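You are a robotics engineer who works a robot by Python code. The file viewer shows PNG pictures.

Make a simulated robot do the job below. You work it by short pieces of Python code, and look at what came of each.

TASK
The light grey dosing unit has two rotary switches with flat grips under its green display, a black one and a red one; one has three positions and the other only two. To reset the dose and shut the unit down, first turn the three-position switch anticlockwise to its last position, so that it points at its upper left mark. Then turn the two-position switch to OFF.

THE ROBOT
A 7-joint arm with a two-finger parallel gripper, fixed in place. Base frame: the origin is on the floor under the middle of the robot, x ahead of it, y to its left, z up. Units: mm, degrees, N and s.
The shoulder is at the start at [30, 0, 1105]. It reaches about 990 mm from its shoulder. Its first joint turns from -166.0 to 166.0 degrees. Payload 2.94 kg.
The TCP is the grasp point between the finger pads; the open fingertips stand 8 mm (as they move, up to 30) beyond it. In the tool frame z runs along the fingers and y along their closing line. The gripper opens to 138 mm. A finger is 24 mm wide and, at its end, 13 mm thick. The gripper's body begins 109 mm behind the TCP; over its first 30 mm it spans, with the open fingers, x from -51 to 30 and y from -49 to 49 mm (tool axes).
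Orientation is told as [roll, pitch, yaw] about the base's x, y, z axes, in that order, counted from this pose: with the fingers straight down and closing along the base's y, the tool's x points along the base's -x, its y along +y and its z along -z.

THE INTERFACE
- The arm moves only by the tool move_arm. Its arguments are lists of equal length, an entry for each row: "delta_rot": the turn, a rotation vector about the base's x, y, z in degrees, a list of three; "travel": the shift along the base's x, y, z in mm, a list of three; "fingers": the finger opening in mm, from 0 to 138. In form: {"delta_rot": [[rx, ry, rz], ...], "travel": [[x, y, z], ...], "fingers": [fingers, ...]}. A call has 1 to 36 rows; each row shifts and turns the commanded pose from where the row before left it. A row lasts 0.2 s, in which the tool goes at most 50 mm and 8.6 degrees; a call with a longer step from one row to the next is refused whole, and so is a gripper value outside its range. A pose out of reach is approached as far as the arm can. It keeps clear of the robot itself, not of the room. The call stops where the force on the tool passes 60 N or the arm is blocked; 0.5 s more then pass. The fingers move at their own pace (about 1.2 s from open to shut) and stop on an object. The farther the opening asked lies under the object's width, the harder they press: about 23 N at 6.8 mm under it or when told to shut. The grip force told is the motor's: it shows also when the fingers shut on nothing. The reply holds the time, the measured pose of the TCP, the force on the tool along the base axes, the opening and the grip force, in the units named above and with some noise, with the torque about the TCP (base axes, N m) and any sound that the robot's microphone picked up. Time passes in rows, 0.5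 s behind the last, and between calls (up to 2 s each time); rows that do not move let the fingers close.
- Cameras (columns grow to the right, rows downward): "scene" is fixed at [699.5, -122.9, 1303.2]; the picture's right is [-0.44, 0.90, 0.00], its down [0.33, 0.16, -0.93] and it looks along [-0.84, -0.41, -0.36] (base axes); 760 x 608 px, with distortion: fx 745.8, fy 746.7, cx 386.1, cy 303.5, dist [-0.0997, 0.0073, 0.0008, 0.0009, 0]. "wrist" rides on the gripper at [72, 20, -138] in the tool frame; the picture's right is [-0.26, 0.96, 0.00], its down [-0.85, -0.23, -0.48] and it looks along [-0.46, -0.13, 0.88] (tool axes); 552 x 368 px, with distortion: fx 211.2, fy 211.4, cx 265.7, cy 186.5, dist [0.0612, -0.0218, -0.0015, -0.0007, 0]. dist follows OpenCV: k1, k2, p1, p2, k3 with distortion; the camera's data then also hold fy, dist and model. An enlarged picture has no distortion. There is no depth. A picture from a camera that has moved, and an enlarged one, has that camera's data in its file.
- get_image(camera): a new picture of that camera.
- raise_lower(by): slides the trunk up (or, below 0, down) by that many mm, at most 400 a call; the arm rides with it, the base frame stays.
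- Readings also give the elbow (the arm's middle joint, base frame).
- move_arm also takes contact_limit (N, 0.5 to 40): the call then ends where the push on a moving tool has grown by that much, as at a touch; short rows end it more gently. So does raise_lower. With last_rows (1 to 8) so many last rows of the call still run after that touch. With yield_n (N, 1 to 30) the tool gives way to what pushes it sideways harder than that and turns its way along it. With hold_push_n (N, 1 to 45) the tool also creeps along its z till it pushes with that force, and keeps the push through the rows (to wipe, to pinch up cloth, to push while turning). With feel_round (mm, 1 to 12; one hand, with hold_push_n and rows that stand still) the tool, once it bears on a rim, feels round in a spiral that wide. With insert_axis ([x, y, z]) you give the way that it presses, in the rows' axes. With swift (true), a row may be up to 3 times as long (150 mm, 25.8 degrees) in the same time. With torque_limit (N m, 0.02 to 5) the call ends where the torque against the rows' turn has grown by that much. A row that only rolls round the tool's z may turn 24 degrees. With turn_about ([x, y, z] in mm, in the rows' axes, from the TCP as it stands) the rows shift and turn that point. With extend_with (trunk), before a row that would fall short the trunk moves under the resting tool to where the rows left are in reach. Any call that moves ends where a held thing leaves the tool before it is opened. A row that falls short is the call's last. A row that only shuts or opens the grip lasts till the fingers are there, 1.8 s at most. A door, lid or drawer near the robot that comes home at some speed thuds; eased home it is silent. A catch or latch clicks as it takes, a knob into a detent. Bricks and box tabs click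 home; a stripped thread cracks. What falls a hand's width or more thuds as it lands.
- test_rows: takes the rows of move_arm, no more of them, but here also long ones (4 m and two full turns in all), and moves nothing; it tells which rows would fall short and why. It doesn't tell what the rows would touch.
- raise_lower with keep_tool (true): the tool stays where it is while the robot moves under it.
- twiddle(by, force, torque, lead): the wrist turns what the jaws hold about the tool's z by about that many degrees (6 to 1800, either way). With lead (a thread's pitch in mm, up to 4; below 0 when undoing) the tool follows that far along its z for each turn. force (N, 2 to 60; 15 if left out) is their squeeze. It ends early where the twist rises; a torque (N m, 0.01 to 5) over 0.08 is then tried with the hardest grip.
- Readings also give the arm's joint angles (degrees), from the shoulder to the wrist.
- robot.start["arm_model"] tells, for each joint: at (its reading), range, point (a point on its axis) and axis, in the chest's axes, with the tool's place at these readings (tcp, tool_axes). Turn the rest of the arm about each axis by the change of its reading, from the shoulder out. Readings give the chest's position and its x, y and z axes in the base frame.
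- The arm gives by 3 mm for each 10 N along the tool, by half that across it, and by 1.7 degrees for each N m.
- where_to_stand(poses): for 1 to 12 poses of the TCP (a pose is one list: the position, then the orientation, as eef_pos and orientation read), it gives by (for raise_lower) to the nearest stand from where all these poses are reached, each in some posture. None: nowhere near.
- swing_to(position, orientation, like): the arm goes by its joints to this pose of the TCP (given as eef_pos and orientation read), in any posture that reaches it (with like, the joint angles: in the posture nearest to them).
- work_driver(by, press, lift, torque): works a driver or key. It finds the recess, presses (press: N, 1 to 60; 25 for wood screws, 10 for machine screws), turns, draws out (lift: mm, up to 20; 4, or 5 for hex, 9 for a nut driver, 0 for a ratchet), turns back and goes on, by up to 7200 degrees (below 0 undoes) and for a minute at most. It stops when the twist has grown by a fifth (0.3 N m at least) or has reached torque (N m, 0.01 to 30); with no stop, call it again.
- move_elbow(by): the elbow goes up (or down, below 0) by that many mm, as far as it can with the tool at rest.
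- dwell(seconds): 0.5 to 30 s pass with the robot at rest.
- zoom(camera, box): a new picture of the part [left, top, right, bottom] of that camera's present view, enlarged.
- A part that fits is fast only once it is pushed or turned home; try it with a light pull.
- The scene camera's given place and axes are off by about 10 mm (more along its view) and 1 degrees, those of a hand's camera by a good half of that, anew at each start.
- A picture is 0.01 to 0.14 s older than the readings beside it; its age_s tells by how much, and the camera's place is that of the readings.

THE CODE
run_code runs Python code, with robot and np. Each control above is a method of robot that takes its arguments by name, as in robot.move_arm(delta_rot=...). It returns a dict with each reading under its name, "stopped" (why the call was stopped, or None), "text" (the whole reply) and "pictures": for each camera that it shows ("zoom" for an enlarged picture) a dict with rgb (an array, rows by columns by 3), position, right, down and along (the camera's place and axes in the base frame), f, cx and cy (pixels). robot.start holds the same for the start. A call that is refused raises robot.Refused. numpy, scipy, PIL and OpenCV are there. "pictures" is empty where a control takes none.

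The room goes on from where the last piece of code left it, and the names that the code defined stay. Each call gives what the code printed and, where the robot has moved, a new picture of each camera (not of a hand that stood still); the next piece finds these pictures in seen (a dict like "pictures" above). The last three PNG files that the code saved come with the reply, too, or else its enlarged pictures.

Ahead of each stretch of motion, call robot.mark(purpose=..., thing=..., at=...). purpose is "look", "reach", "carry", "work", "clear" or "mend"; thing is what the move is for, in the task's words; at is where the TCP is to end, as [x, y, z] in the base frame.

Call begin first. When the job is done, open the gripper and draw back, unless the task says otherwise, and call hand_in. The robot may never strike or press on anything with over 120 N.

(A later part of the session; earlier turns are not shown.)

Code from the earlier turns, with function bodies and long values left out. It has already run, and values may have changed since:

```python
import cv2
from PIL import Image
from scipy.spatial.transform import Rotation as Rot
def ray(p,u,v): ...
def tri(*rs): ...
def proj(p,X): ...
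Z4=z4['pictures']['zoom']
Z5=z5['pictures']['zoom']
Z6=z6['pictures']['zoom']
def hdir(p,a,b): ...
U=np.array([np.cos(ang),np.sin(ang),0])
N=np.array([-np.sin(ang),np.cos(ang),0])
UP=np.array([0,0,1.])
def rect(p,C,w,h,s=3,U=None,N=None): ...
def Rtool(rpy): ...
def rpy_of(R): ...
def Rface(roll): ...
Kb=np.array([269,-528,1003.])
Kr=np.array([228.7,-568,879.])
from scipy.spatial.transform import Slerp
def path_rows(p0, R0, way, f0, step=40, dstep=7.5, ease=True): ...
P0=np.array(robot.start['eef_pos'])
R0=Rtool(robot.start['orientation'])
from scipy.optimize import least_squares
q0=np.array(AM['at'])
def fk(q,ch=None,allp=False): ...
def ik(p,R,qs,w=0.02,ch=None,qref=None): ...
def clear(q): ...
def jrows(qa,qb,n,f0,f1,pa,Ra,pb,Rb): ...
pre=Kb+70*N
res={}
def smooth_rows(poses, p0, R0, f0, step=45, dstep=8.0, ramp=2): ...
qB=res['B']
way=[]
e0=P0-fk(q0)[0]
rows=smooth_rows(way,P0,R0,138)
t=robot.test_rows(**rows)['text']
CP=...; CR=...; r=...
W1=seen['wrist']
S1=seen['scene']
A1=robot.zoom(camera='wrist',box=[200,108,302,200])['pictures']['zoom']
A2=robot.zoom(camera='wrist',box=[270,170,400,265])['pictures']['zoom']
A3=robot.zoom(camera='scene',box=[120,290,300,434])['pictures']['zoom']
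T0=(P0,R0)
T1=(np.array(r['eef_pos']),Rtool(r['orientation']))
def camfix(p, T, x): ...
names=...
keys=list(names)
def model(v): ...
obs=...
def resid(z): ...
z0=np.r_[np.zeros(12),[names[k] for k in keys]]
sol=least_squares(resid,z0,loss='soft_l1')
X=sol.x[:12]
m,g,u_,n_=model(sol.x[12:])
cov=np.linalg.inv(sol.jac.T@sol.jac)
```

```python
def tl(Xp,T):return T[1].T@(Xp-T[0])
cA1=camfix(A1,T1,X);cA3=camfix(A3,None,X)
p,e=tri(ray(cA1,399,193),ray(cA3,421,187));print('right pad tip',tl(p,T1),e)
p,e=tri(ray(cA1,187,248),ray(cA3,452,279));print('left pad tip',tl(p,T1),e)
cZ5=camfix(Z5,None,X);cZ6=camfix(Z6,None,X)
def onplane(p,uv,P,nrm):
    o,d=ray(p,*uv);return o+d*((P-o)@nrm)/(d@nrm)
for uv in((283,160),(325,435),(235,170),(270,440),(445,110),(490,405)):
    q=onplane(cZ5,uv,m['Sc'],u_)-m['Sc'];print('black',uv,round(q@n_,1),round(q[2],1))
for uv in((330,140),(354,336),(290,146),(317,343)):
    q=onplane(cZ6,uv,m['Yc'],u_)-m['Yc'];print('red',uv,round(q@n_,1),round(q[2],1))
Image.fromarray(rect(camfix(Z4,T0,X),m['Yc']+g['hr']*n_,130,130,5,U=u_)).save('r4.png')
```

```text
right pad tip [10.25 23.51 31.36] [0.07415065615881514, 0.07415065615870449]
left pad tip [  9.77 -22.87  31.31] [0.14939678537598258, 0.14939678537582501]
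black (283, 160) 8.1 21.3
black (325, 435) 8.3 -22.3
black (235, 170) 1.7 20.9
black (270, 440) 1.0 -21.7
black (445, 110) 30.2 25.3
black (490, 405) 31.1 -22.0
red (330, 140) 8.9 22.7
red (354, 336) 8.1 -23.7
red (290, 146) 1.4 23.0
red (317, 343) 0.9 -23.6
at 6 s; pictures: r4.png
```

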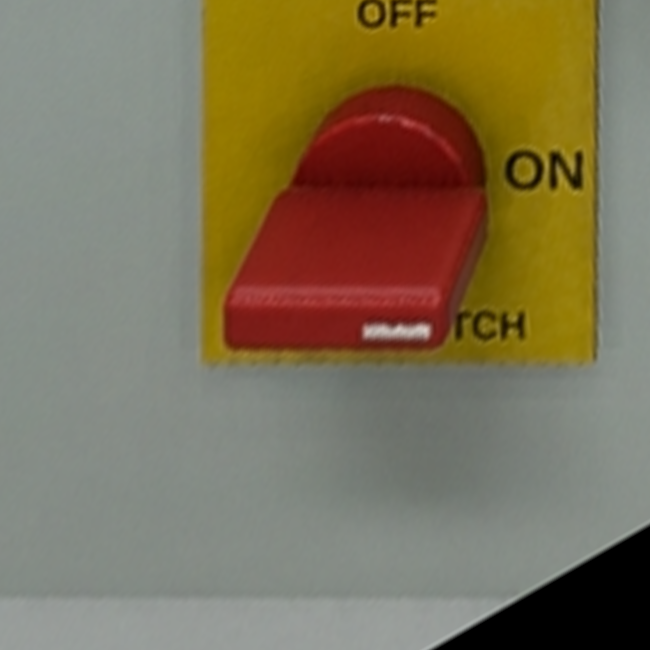

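```python
U=u_.copy();N=n_.copy()
Bc=m['Sc']+np.array([0,0,1.0]);Rc=m['Yc']+np.array([0,0,1.0])
H=44.0
def go(way,step=45,dstep=8.0,ramp=2,**kw):
    global CP,CR,CF
    rows=smooth_rows(way,CP,CR,CF,step,dstep,ramp)
    rr=robot.move_arm(**rows,**kw)
    if rr['stopped']:
        CP=np.array(rr['eef_pos']);CR=Rtool(rr['orientation'])
    else:
        CP=np.array(way[-1][0],float);CR=way[-1][1]
    CF=way[-1][2]
    print(len(rows['travel']),'rows');print(rr['text']);return rr
def state(rr):
    p=np.array(rr['eef_pos']);R=Rtool(rr['orientation'])
    rv=Rot.from_matrix(R@Rface(0).T).as_rotvec(degrees=True)
    x=R[:,0];roll=np.degrees(np.arctan2(x@U,x@UP))
    return p,R,roll
CF=46.
# commanded pose is what the rows summed to; measured pose is 1.3 mm off it
print(CP,T1[0])
tgt=Bc+H*N
off=CP-T1[0]
robot.mark(purpose='reach',thing='black three-position switch',at=tgt.tolist())
r2=go([(Bc+75*N+off*0.5,Rface(0),40),(tgt+off*0.5,Rface(0),34)],step=18,ramp=1)
p,R,roll=state(r2);print(R.T@(tgt-p),roll)
B1=robot.zoom(camera='wrist',box=[200,120,340,230])['pictures']['zoom']
B2=robot.zoom(camera='scene',box=[120,330,250,434])['pictures']['zoom']
```

```text
[ 220.02 -477.99 1003.  ] [ 220.4 -476.8 1003.2]
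5 rows
time_s: 8.2
eef_pos: [271.6, -512.9, 989.8]
orientation: [-142.8, 89.8, -7.9]
force: [-0.1, 0.8, -0.4]
wrist_torque: [-0.02, 0.01, -0.03]
opening: 33.1
gripper_force: 0.2
joint angles: [103.0, 47.7, 22.7, 133.3, 138.8, 78.2, -11.5]
elbow: [-22.8, -280.9, 1324.6]
joints allow a turn about the tool's z of: [270.0, -200.0]
trunk travel left (down, up): [-325.0, 129.0]
chest position: [-0.1, 1.5, 1105.6]
chest axes: [[1.0, 0.0, 0.0], [0.0, 1.0, 0.0], [0.0, 0.0, 1.0]]
[-0.62 -0.07  1.2 ] -0.12123410350395311
at 8 s; pictures: scene, wrist, 037_zoom.png, 038_zoom.png
```

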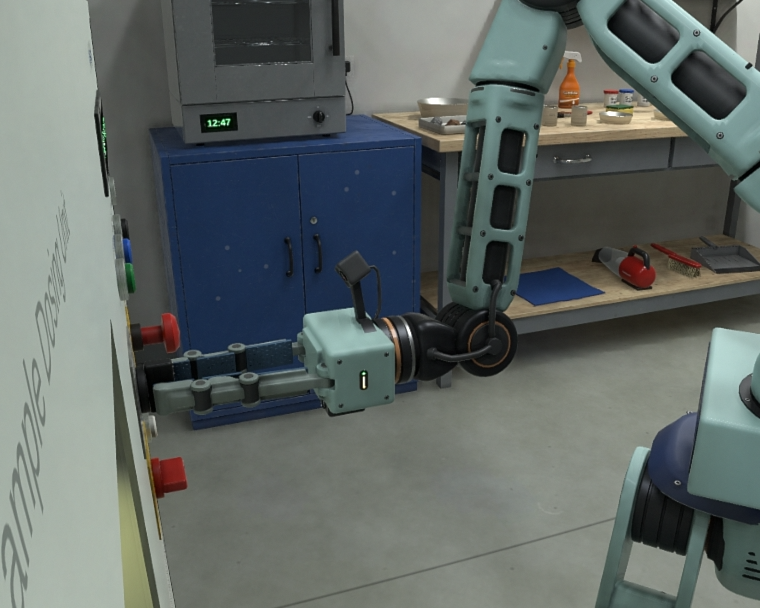

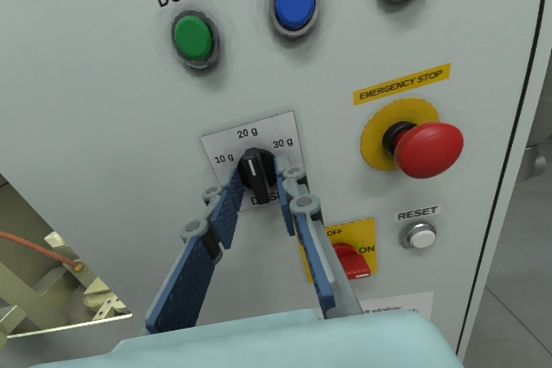

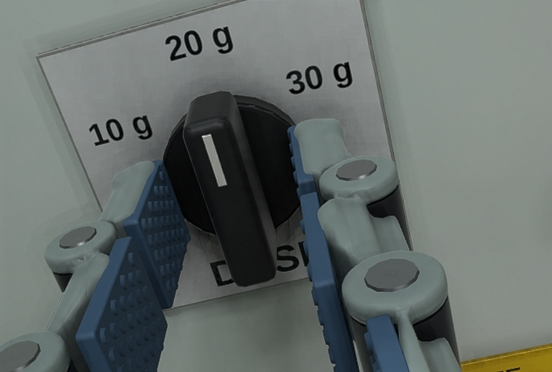

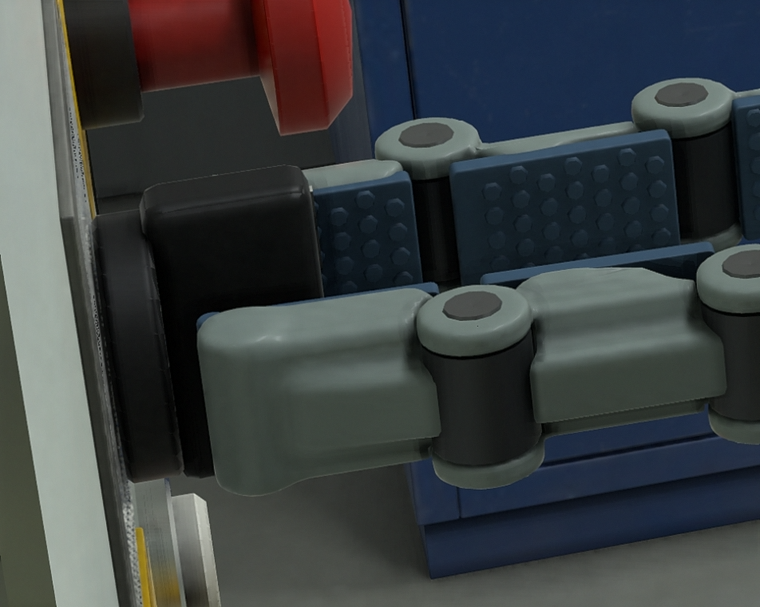

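```python
T2=(p,R);W2=seen['wrist']
B3=robot.zoom(camera='wrist',box=[295,205,395,290])['pictures']['zoom']
cB1=camfix(B1,T2,X);cB2=camfix(B2,None,X)
for nm,uv in(('m1',(207,135)),('m2',(223,186)),('Stl',(39,58))):
    print(nm,proj(cB1,m[nm]),uv)
for nm,a,b in(('capL',(77,237),(471,305)),('capR',(356,170),(425,134)),('m1',(207,135),(311,189))):
    q,e=tri(ray(cB1,*a),ray(cB2,*b));print(nm,tl(q,T2),e)
q,e=tri(ray(cB1,161,161),ray(cB2,200,318));print('left tip',tl(q,T2),e)
print('plate centre',tl(m['Sc'],T2))
```

```text
m1 [208.47 130.34] (207, 135)
m2 [225.03 181.33] (223, 186)
Stl [37.96 51.84] (39, 58)
capL [ 11.22 -29.74  -5.73] [0.5510532985494642, 0.5510532985494048]
capR [11.24 29.52 -5.33] [0.6837016791199819, 0.6837016791200742]
m1 [19.13 -0.45 13.34] [0.5169033895337694, 0.5169033895336897]
left tip [  9.27 -16.98  30.97] [0.6310295413741095, 0.6310295413740497]
plate centre [-1.74  0.02 45.19]
at 8 s; pictures: 040_zoom.png
```

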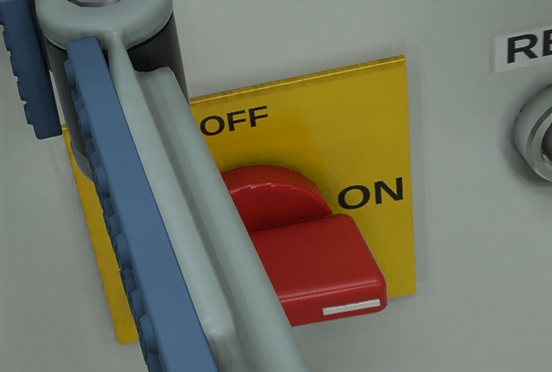

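```python
robot.mark(purpose='work',thing='black three-position switch',at=CP.tolist())
r3=robot.move_arm(delta_rot=[[0,0,0]],travel=[[0,0,0]],fingers=[0]);CF=0.;print(r3['text'])
if 6<r3['opening']<16 and np.linalg.norm(r3['force'])<15:
    steps=[3,5,6,6,6,6,6,5,4,4,3,3,2,1]
    r4=robot.move_arm(delta_rot=[(s*N).tolist() for s in steps],travel=[[0,0,0]]*len(steps),fingers=[0]*len(steps),torque_limit=0.8)
    print(r4['text']);p,R,roll=state(r4);print('roll',roll,'torque',np.array(r4['wrist_torque'])@N)
    B4=robot.zoom(camera='wrist',box=[190,100,340,230])['pictures']['zoom']
```

```text
time_s: 8.8
eef_pos: [272.0, -512.7, 989.9]
orientation: [-146.9, 89.8, -12.0]
force: [1.3, 1.0, 0.1]
mean force: [0.19, 0.24, -0.15]
wrist_torque: [0.03, 0.02, 0.03]
opening: 12.0
gripper_force: 22.8
joint angles: [103.0, 47.7, 22.7, 133.4, 138.8, 78.2, -11.5]
elbow: [-22.8, -280.9, 1324.6]
joints allow a turn about the tool's z of: [270.0, -200.0]
trunk travel left (down, up): [-325.0, 129.0]
chest position: [-0.0, 1.6, 1105.6]
chest axes: [[1.0, 0.0, -0.0001], [0.0, 1.0, -0.0001], [0.0001, 0.0001, 1.0]]
time_s: 11.8
eef_pos: [271.8, -512.9, 990.0]
orientation: [90.2, 30.0, -134.9]
force: [0.8, -2.0, 3.6]
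wrist_torque: [0.05, 0.02, 0.03]
opening: 12.0
gripper_force: 23.2
joint angles: [89.8, 44.9, 9.0, 133.4, 141.7, 84.6, -63.6]
elbow: [34.7, -278.5, 1336.3]
joints allow a turn about the tool's z of: [330.0, -140.0]
trunk travel left (down, up): [-325.0, 129.0]
chest position: [0.2, 0.6, 1105.3]
chest axes: [[1.0, 0.0, -0.0001], [0.0, 1.0, 0.0001], [0.0001, -0.0001, 1.0]]
heard: click
roll 59.9996297815036 torque -0.02102904236956857
at 12 s; pictures: scene, wrist, 043_zoom.png
```

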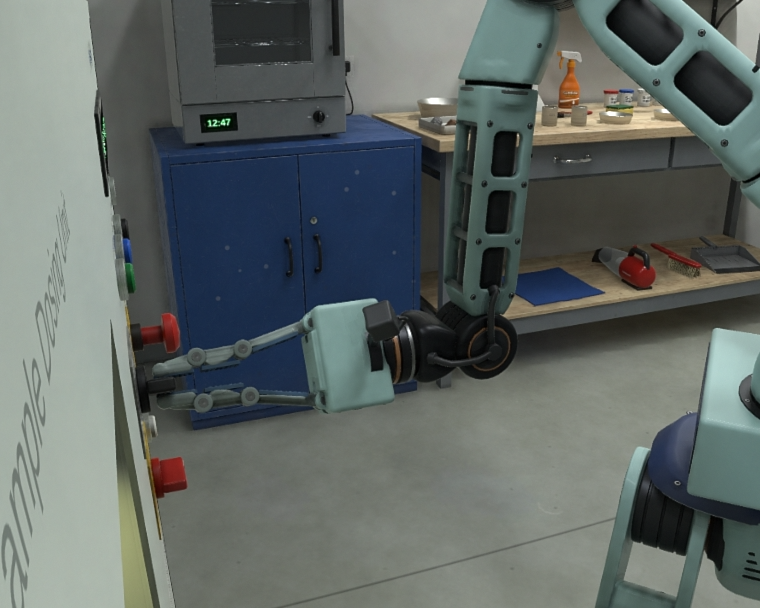

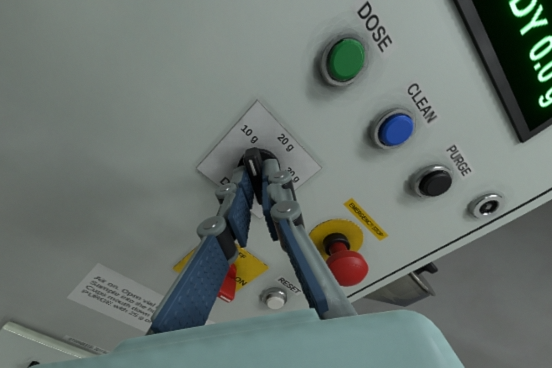

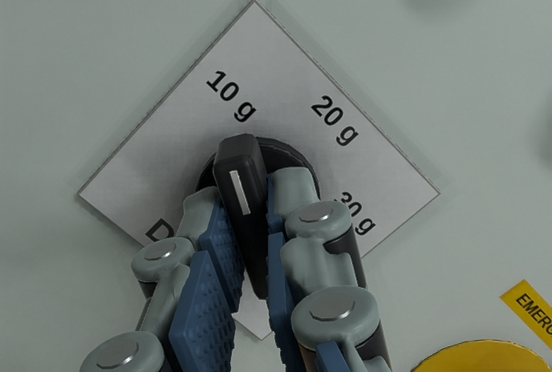

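```python
CR=Rface(60)
Rt=m['Yc']+np.array([0,0,2.0])
a=CP.copy();b=Rt+H*N+off*0.5
def bez(P,s):
    P=[np.array(x,float) for x in P]
    while len(P)>1:P=[P[i]*(1-s)+P[i+1]*s for i in range(len(P)-1)]
    return P[0]
a1=a+26*N;b1=b+32*N
way_clear=[(a1,Rface(60),34)]
way=[(a1,Rface(60),34)]
for s in np.linspace(0,1,31)[1:]:
    way.append((bez([a1,a1+28*N,b1+28*N,b1],s),Rface(60+30*(3*s*s-2*s**3)),34))
rows=smooth_rows(way,a,CR,34,step=24,dstep=7,ramp=1)
ext=path_rows(b1,Rface(90),[(b,Rface(90),34),(b,Rface(185),34),(b+80*N,Rface(180),34)],34,step=200,dstep=20)
tt=robot.test_rows(**{k:rows[k]+ext[k] for k in rows})['text'];print(tt)
if 'every row' in tt:
    robot.mark(purpose='clear',thing='black three-position switch',at=a1.tolist())
    rr=robot.move_arm(delta_rot=[[0,0,0]],travel=[[0,0,0]],fingers=[34]);CF=34.;print(rr['opening'],rr['stopped'])
    robot.mark(purpose='reach',thing='red two-position switch',at=b.tolist())
    r5=go(way,step=24,dstep=7,ramp=1)
    p,R,roll=state(r5);T3=(p,R);print(roll,tl(Rt,T3))
    C1=robot.zoom(camera='wrist',box=[195,110,335,230])['pictures']['zoom']
    C2=robot.zoom(camera='scene',box=[125,350,300,520])['pictures']['zoom']
```

```text
every row is in reach
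34.1 None
9 rows
time_s: 14.6
eef_pos: [209.5, -531.2, 862.0]
orientation: [89.9, 0.1, -135.4]
force: [-0.4, 0.3, 0.2]
wrist_torque: [-0.01, 0.03, -0.04]
opening: 34.1
gripper_force: 0.1
joint angles: [89.0, 66.9, -2.9, 119.7, 134.8, 96.6, -92.6]
elbow: [33.4, -344.5, 1210.7]
joints allow a turn about the tool's z of: [320.0, -110.0]
trunk travel left (down, up): [-325.0, 129.0]
chest position: [0.9, -0.0, 1102.7]
chest axes: [[1.0, 0.0, 0.0], [0.0, 1.0, 0.0], [0.0, 0.0, 1.0]]
89.89999946742662 [-2.09 -0.38 76.39]
at 15 s; pictures: scene, wrist, 048_zoom.png, 049_zoom.png
```

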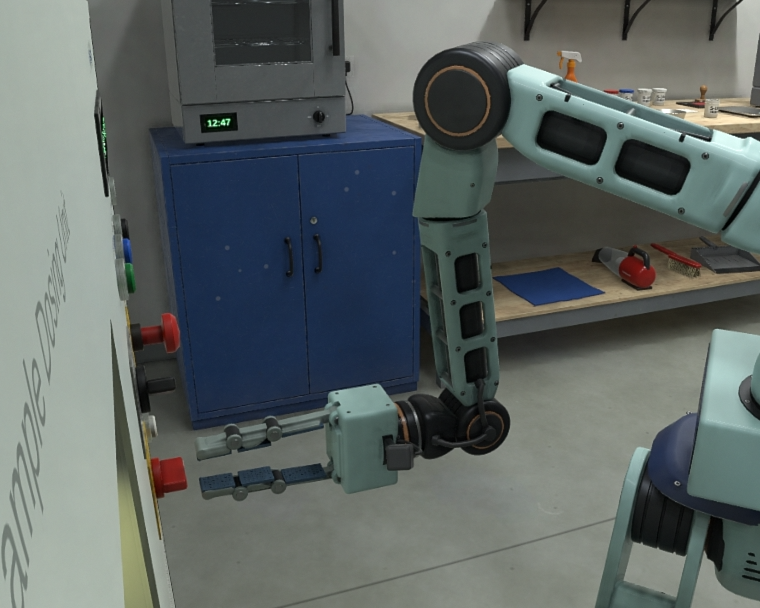

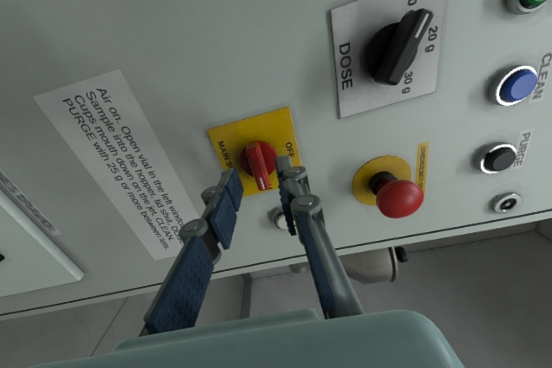

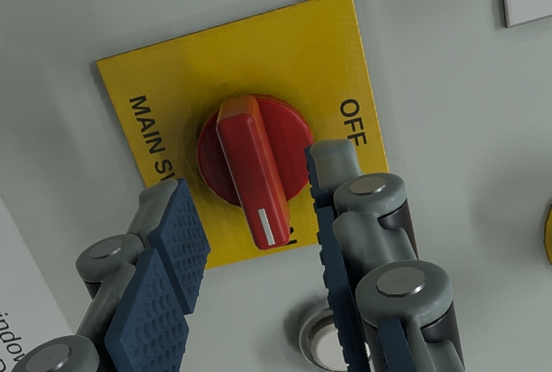

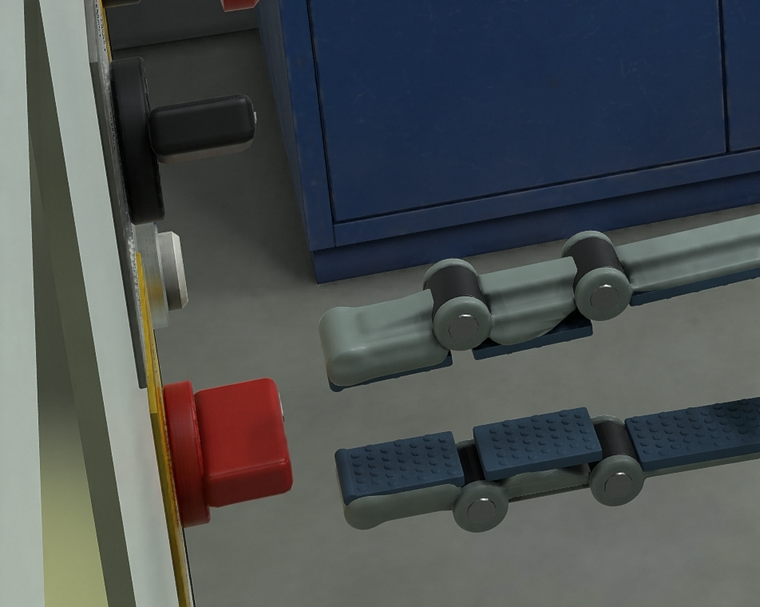

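```python
W3=seen['wrist']
cC1=camfix(C1,T3,X);cC2=camfix(C2,None,X)
for nm,uv in(('Ybl',(97,63)),('n1',(272,244)),('n2',(262,209))):
    q=onplane(cC1,uv,m[nm],N);print(nm,proj(cC1,m[nm]),uv,'shift in tool',T3[1].T@(q-m[nm]))
for nm,a_,b_ in(('capL',(104,248),(481,511)),('capR',(367,185),(463,327)),('dR',(400,281),(604,298)),('n2',(262,209),(283,416)),('n1',(272,244),(279,394))):
    q,e=tri(ray(cC1,*a_),ray(cC2,*b_));print(nm,tl(q,T3),e)
print('plate centre',tl(m['Yc'],T3))
im=rect(cC1,m['Yc']+8.5*N,100,100,6);cv2.circle(im,(300,300),120,(0,255,255),1);cv2.drawMarker(im,(300,300),(0,255,255))
Image.fromarray(im).save('r5.png')
```

```text
Ybl [96.01 55.77] (97, 63) shift in tool [-2.22 -0.59  0.01]
n1 [275.27 240.39] (272, 244) shift in tool [-0.99 -1.34  0.01]
n2 [263.82 203.99] (262, 209) shift in tool [-1.49 -1.    0.01]
capL [ 10.88 -32.53  -5.27] [0.5506721550405553, 0.5506721550404766]
capR [10.48 28.56 -5.17] [0.7098210276300139, 0.7098210276301137]
dR [ 10.56  29.51 -44.69] [0.7165092433776091, 0.7165092433775769]
n2 [-11.99  -3.17  44.89] [0.3718684379701063, 0.37186843797015084]
n1 [-24.52  -3.59  44.99] [0.2417908639560178, 0.24179086395590163]
plate centre [-2.1  -2.38 76.39]
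at 15 s; pictures: r5.png
```

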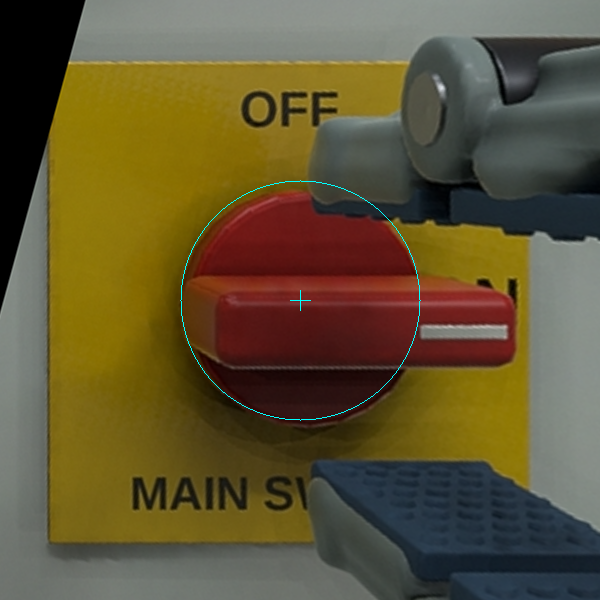

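```python
for nm,cam,T,uv in(('L3',cC1,T3,(104,248)),('R3',cC1,T3,(367,185)),('L2',cB1,T2,(77,237)),('R2',cB1,T2,(356,170))):
    print(nm,tl(onplane(cam,uv,T[0]+11.2*T[1][:,0],T[1][:,0]),T))
d=T3[1]@np.array([-1.2,-1.9,76.4-44.5])
lat=d-(d@N)*N
b=CP+d
robot.mark(purpose='reach',thing='red two-position switch',at=b.tolist())
r6=go([(CP+lat-12*N,Rface(90),34),(b,Rface(90),34)],step=14,ramp=1)
p,R,roll=state(r6);T4=(p,R);print(roll,tl(m['Yc'],T4))
D1=robot.zoom(camera='wrist',box=[200,120,340,230])['pictures']['zoom']
D2=robot.zoom(camera='scene',box=[130,420,260,524])['pictures']['zoom']
```

```text
L3 [ 11.2  -32.98  -5.32]
R3 [11.2  27.96 -5.78]
L2 [ 11.2  -29.6   -6.85]
R2 [11.2  29.22 -6.72]
4 rows
time_s: 15.8
eef_pos: [229.9, -557.1, 859.4]
orientation: [90.1, 0.1, -135.2]
force: [-0.7, 0.2, 0.7]
wrist_torque: [0.0, 0.02, 0.0]
opening: 34.1
gripper_force: 0.1
joint angles: [87.5, 67.3, -1.3, 115.4, 137.2, 92.9, -90.9]
elbow: [46.5, -342.4, 1211.6]
joints allow a turn about the tool's z of: [310.0, -110.0]
trunk travel left (down, up): [-325.0, 129.0]
chest position: [0.9, -0.0, 1102.7]
chest axes: [[1.0, 0.0, 0.0], [0.0, 1.0, 0.0], [0.0, 0.0, 1.0]]
89.89999999742348 [ 1.42 -0.   43.63]
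at 16 s; pictures: scene, wrist, 052_zoom.png, 053_zoom.png
```

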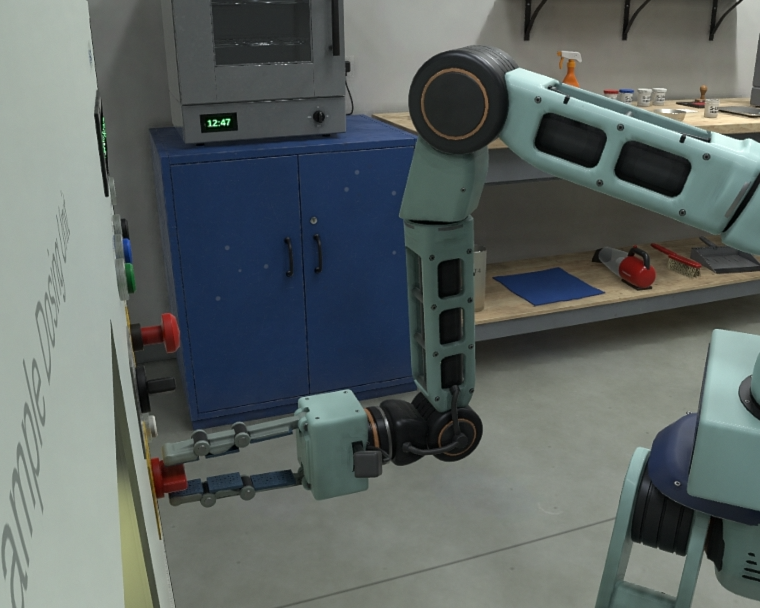

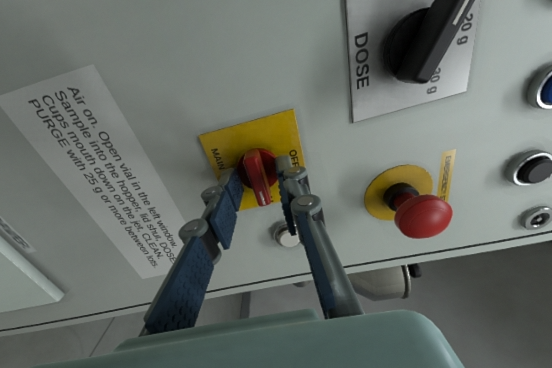

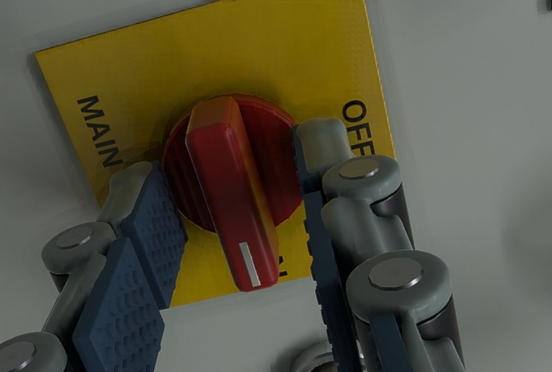

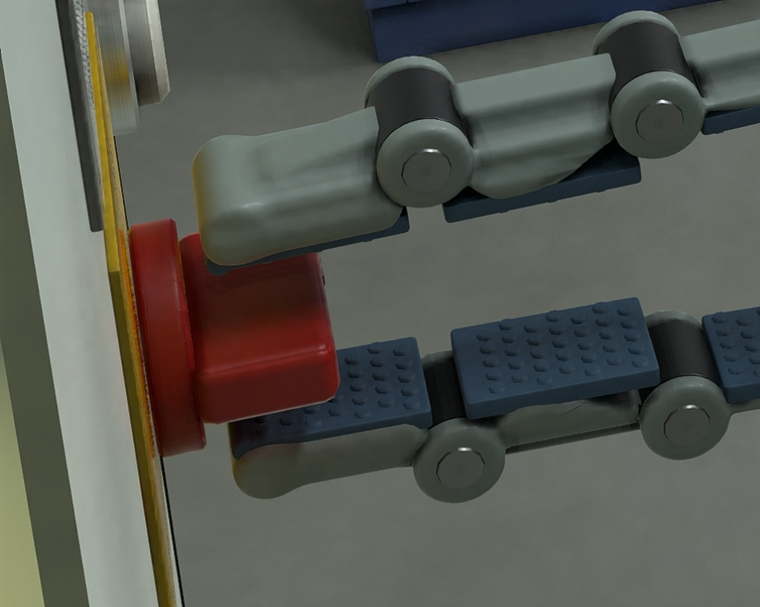

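```python
robot.mark(purpose='work',thing='red two-position switch',at=CP.tolist())
r7=robot.move_arm(delta_rot=[[0,0,0]],travel=[[0,0,0]],fingers=[0]);CF=0.;print(r7['text'])
if 6<r7['opening']<16 and np.linalg.norm(r7['force'])<15:
    steps=[3,5,7,7,7,7,7,7,7,7,6,6,5,4,3,2];assert sum(steps)==90
    r8=robot.move_arm(delta_rot=[(s*N).tolist() for s in steps],travel=[[0,0,0]]*len(steps),fingers=[0]*len(steps),torque_limit=1.2)
    print(r8['text']);p,R,roll=state(r8);print('roll',roll,'torque',np.array(r8['wrist_torque'])@N)
    D3=robot.zoom(camera='wrist',box=[190,100,340,230])['pictures']['zoom']
    D4=robot.zoom(camera='scene',box=[130,420,260,524])['pictures']['zoom']
```

```text
time_s: 16.6
eef_pos: [228.9, -555.5, 859.1]
orientation: [90.1, 0.1, -135.2]
force: [0.4, -0.5, -0.1]
mean force: [0.17, -0.19, -0.12]
wrist_torque: [0.0, 0.02, -0.03]
opening: 11.9
gripper_force: 23.0
joint angles: [87.5, 67.3, -1.3, 115.6, 137.2, 93.0, -90.9]
elbow: [44.5, -344.9, 1211.5]
joints allow a turn about the tool's z of: [310.0, -110.0]
trunk travel left (down, up): [-325.0, 129.0]
chest position: [0.9, -0.0, 1102.7]
chest axes: [[1.0, 0.0, 0.0], [0.0, 1.0, 0.0], [0.0, 0.0, 1.0]]
time_s: 20.1
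eef_pos: [228.9, -554.6, 860.4]
orientation: [-170.2, -89.8, 125.1]
force: [1.3, 0.8, 2.7]
wrist_torque: [0.06, -0.19, 0.03]
opening: 11.9
gripper_force: 22.9
joint angles: [70.4, 70.0, -18.3, 115.6, 149.0, 103.1, -167.7]
elbow: [137.3, -333.6, 1198.9]
joints allow a turn about the tool's z of: [360.0, -20.0]
trunk travel left (down, up): [-325.0, 129.0]
chest position: [1.0, 0.2, 1102.6]
chest axes: [[1.0, 0.0, -0.0001], [0.0, 1.0, -0.0002], [0.0001, 0.0002, 1.0]]
heard: click
roll -179.96634674382778 torque -0.17711721484422377
at 20 s; pictures: scene, wrist, 057_zoom.png, 058_zoom.png
```

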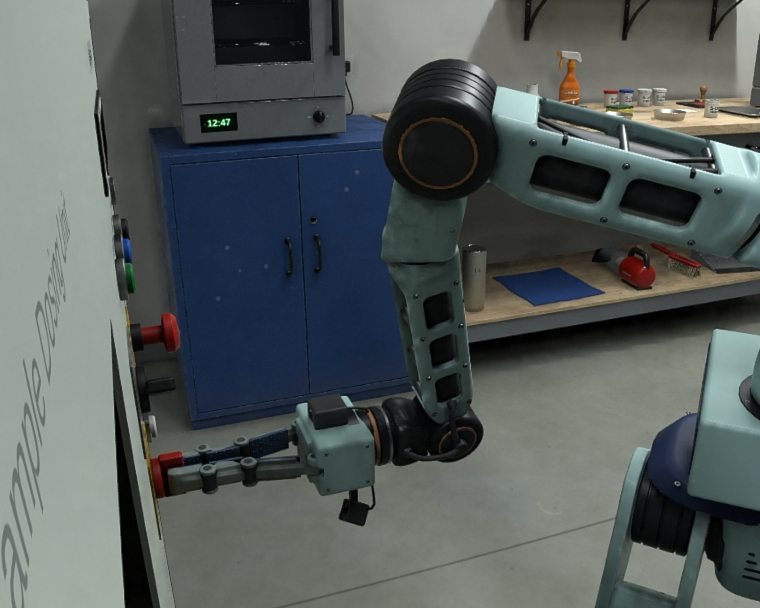

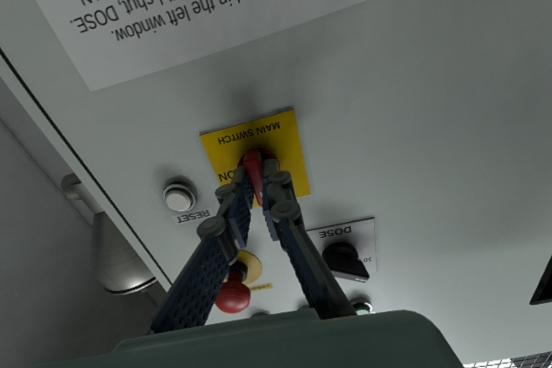

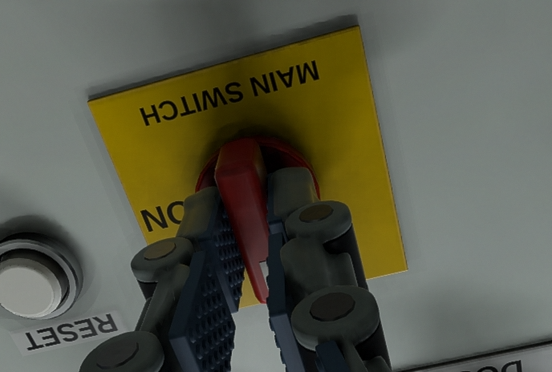

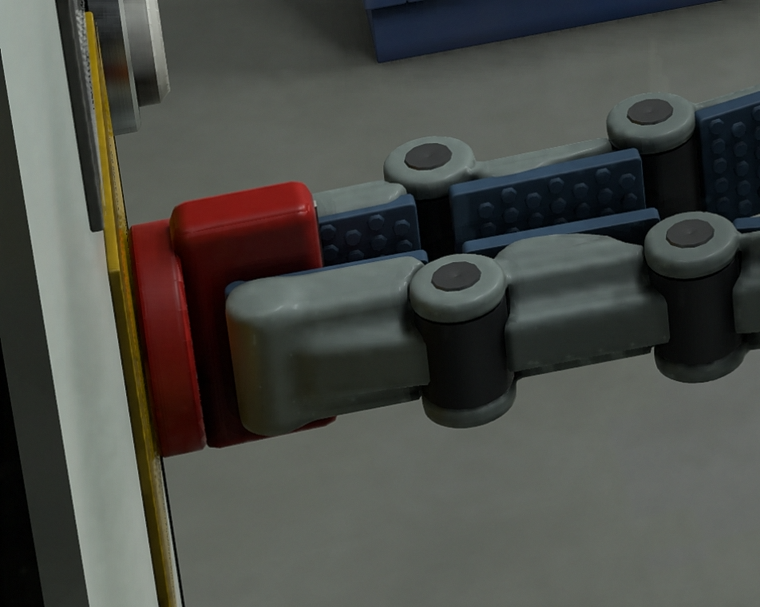

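```python
CR=Rface(180)
end=CP+100*N
way=[(CP+35*N,CR,40),(end,CR,80)]
rows=smooth_rows(way,CP,CR,36,step=28,dstep=7,ramp=1)
tt=robot.test_rows(**rows)['text'];print(tt)
if 'every row' in tt:
    robot.mark(purpose='clear',thing='red two-position switch',at=end.tolist())
    rr=robot.move_arm(delta_rot=[[0,0,0]],travel=[[0,0,0]],fingers=[36]);CF=36.
    r9=go(way,step=28,dstep=7,ramp=1)
    p,R,roll=state(r9);T5=(p,R)
    E1=robot.zoom(camera='wrist',box=[190,110,380,290])['pictures']['zoom']
    E2=robot.zoom(camera='scene',box=[100,300,300,520])['pictures']['zoom']
    cE=camfix(E1,T5,X)
    im=rect(cE,(m['Sc']+m['Yc'])/2+20*N,260,300,2.6)
    Image.fromarray(np.clip(im*1.6,0,255).astype(np.uint8)).save('final.png')
    Image.fromarray(E2['rgb']).save('final_scene.png')
```

```text
would fall short: row 5 (row 5: joint 6, 7 at its end (1 is at the shoulder); short by 8.0 mm and 0.0 degrees; another posture of the arm reaches the last pose; with extend_with the robot looks for a place from which the rows are in reach)
at 20 s; pictures: scene, wrist
```

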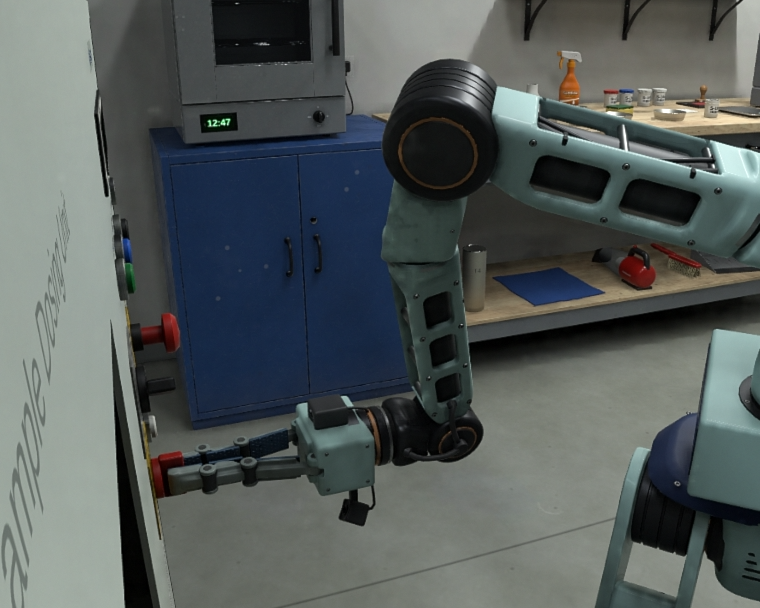

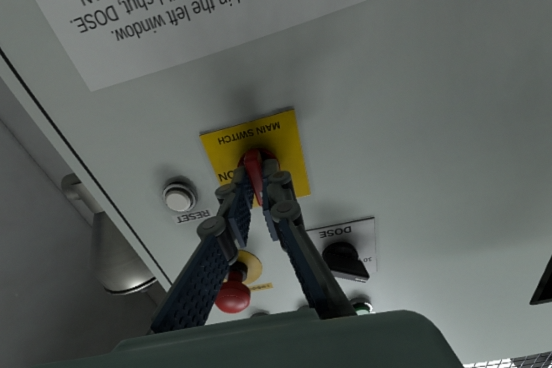

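```python
end=CP+115*N
way=[(CP+35*N,CR,40),(end,Rface(155),85)]
rows=smooth_rows(way,CP,CR,36,step=28,dstep=8,ramp=1)
tt=robot.test_rows(**rows)['text'];print(tt)
if 'every row' in tt:
    robot.mark(purpose='clear',thing='red two-position switch',at=end.tolist())
    rr=robot.move_arm(delta_rot=[[0,0,0]],travel=[[0,0,0]],fingers=[36]);CF=36.
    r9=go(way,step=28,dstep=8,ramp=1)
    p,R,roll=state(r9);T5=(p,R)
    E1=robot.zoom(camera='wrist',box=[190,100,380,280])['pictures']['zoom']
    E2=robot.zoom(camera='scene',box=[100,300,300,520])['pictures']['zoom']
    cE=camfix(E1,T5,X)
    im=rect(cE,(m['Sc']+m['Yc'])/2+20*N,260,300,2.6)
    Image.fromarray(np.clip(im*1.6,0,255).astype(np.uint8)).save('final.png')
    Image.fromarray(E2['rgb']).save('final_scene.png')
```

```text
every row is in reach
6 rows
time_s: 22.3
eef_pos: [149.0, -473.0, 859.5]
orientation: [89.8, -65.0, -135.1]
force: [0.3, -1.5, -0.5]
wrist_torque: [0.02, -0.02, 0.02]
opening: 85.2
gripper_force: 0.0
joint angles: [87.7, 69.9, -14.7, 127.1, 129.7, 111.0, -158.4]
elbow: [35.1, -351.7, 1197.6]
joints allow a turn about the tool's z of: [350.0, -10.0]
trunk travel left (down, up): [-325.0, 129.0]
chest position: [-0.8, 0.5, 1101.9]
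chest axes: [[1.0, 0.0, 0.0002], [0.0, 1.0, -0.0001], [-0.0002, 0.0001, 1.0]]
at 22 s; pictures: scene, wrist, final.png, final_scene.png
```

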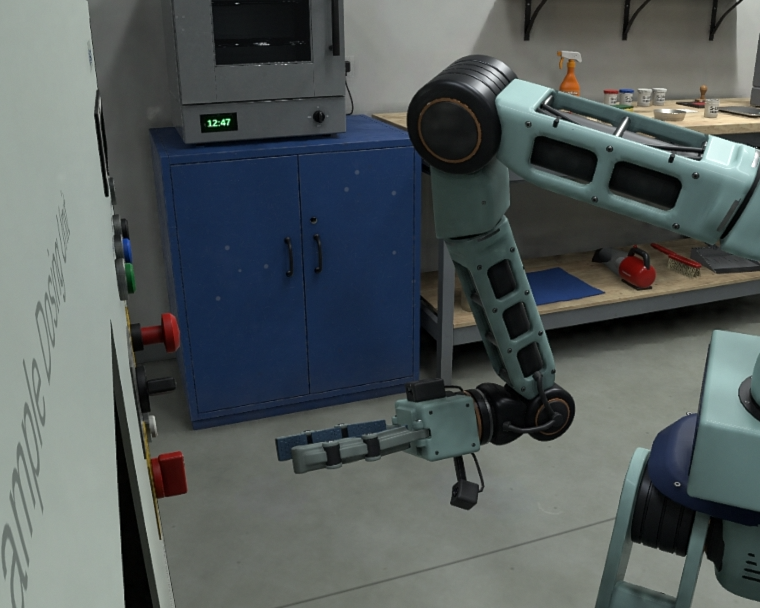

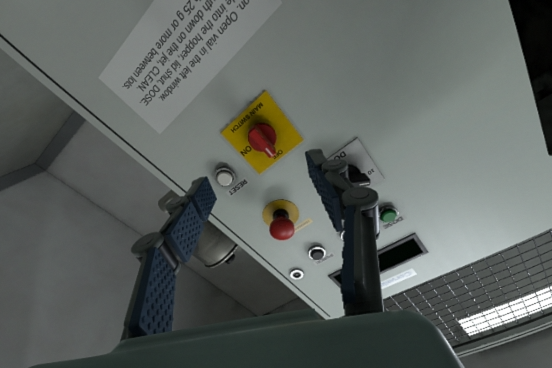

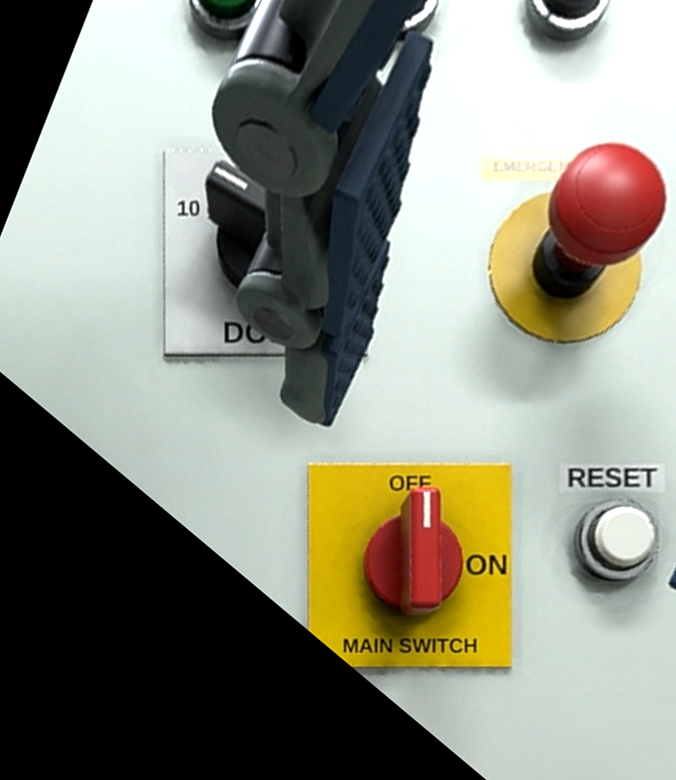

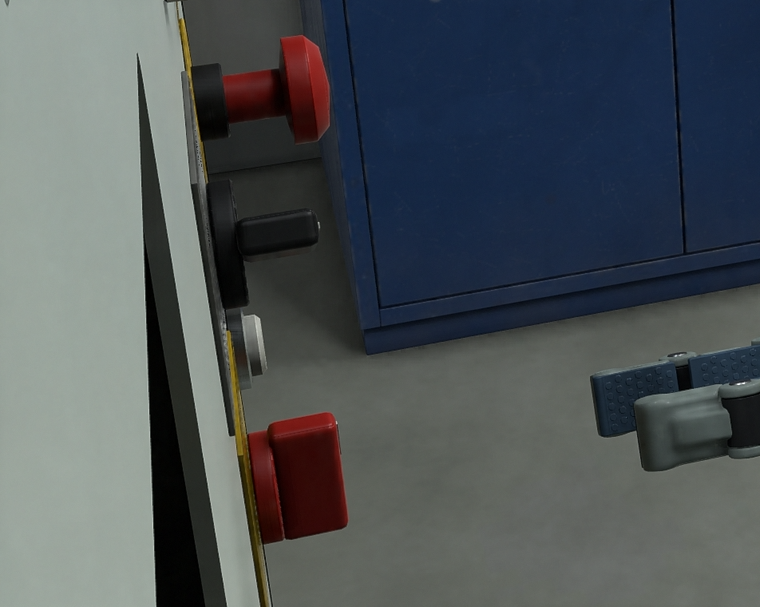

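Request:
hand_in()

```text
Handed in.
```

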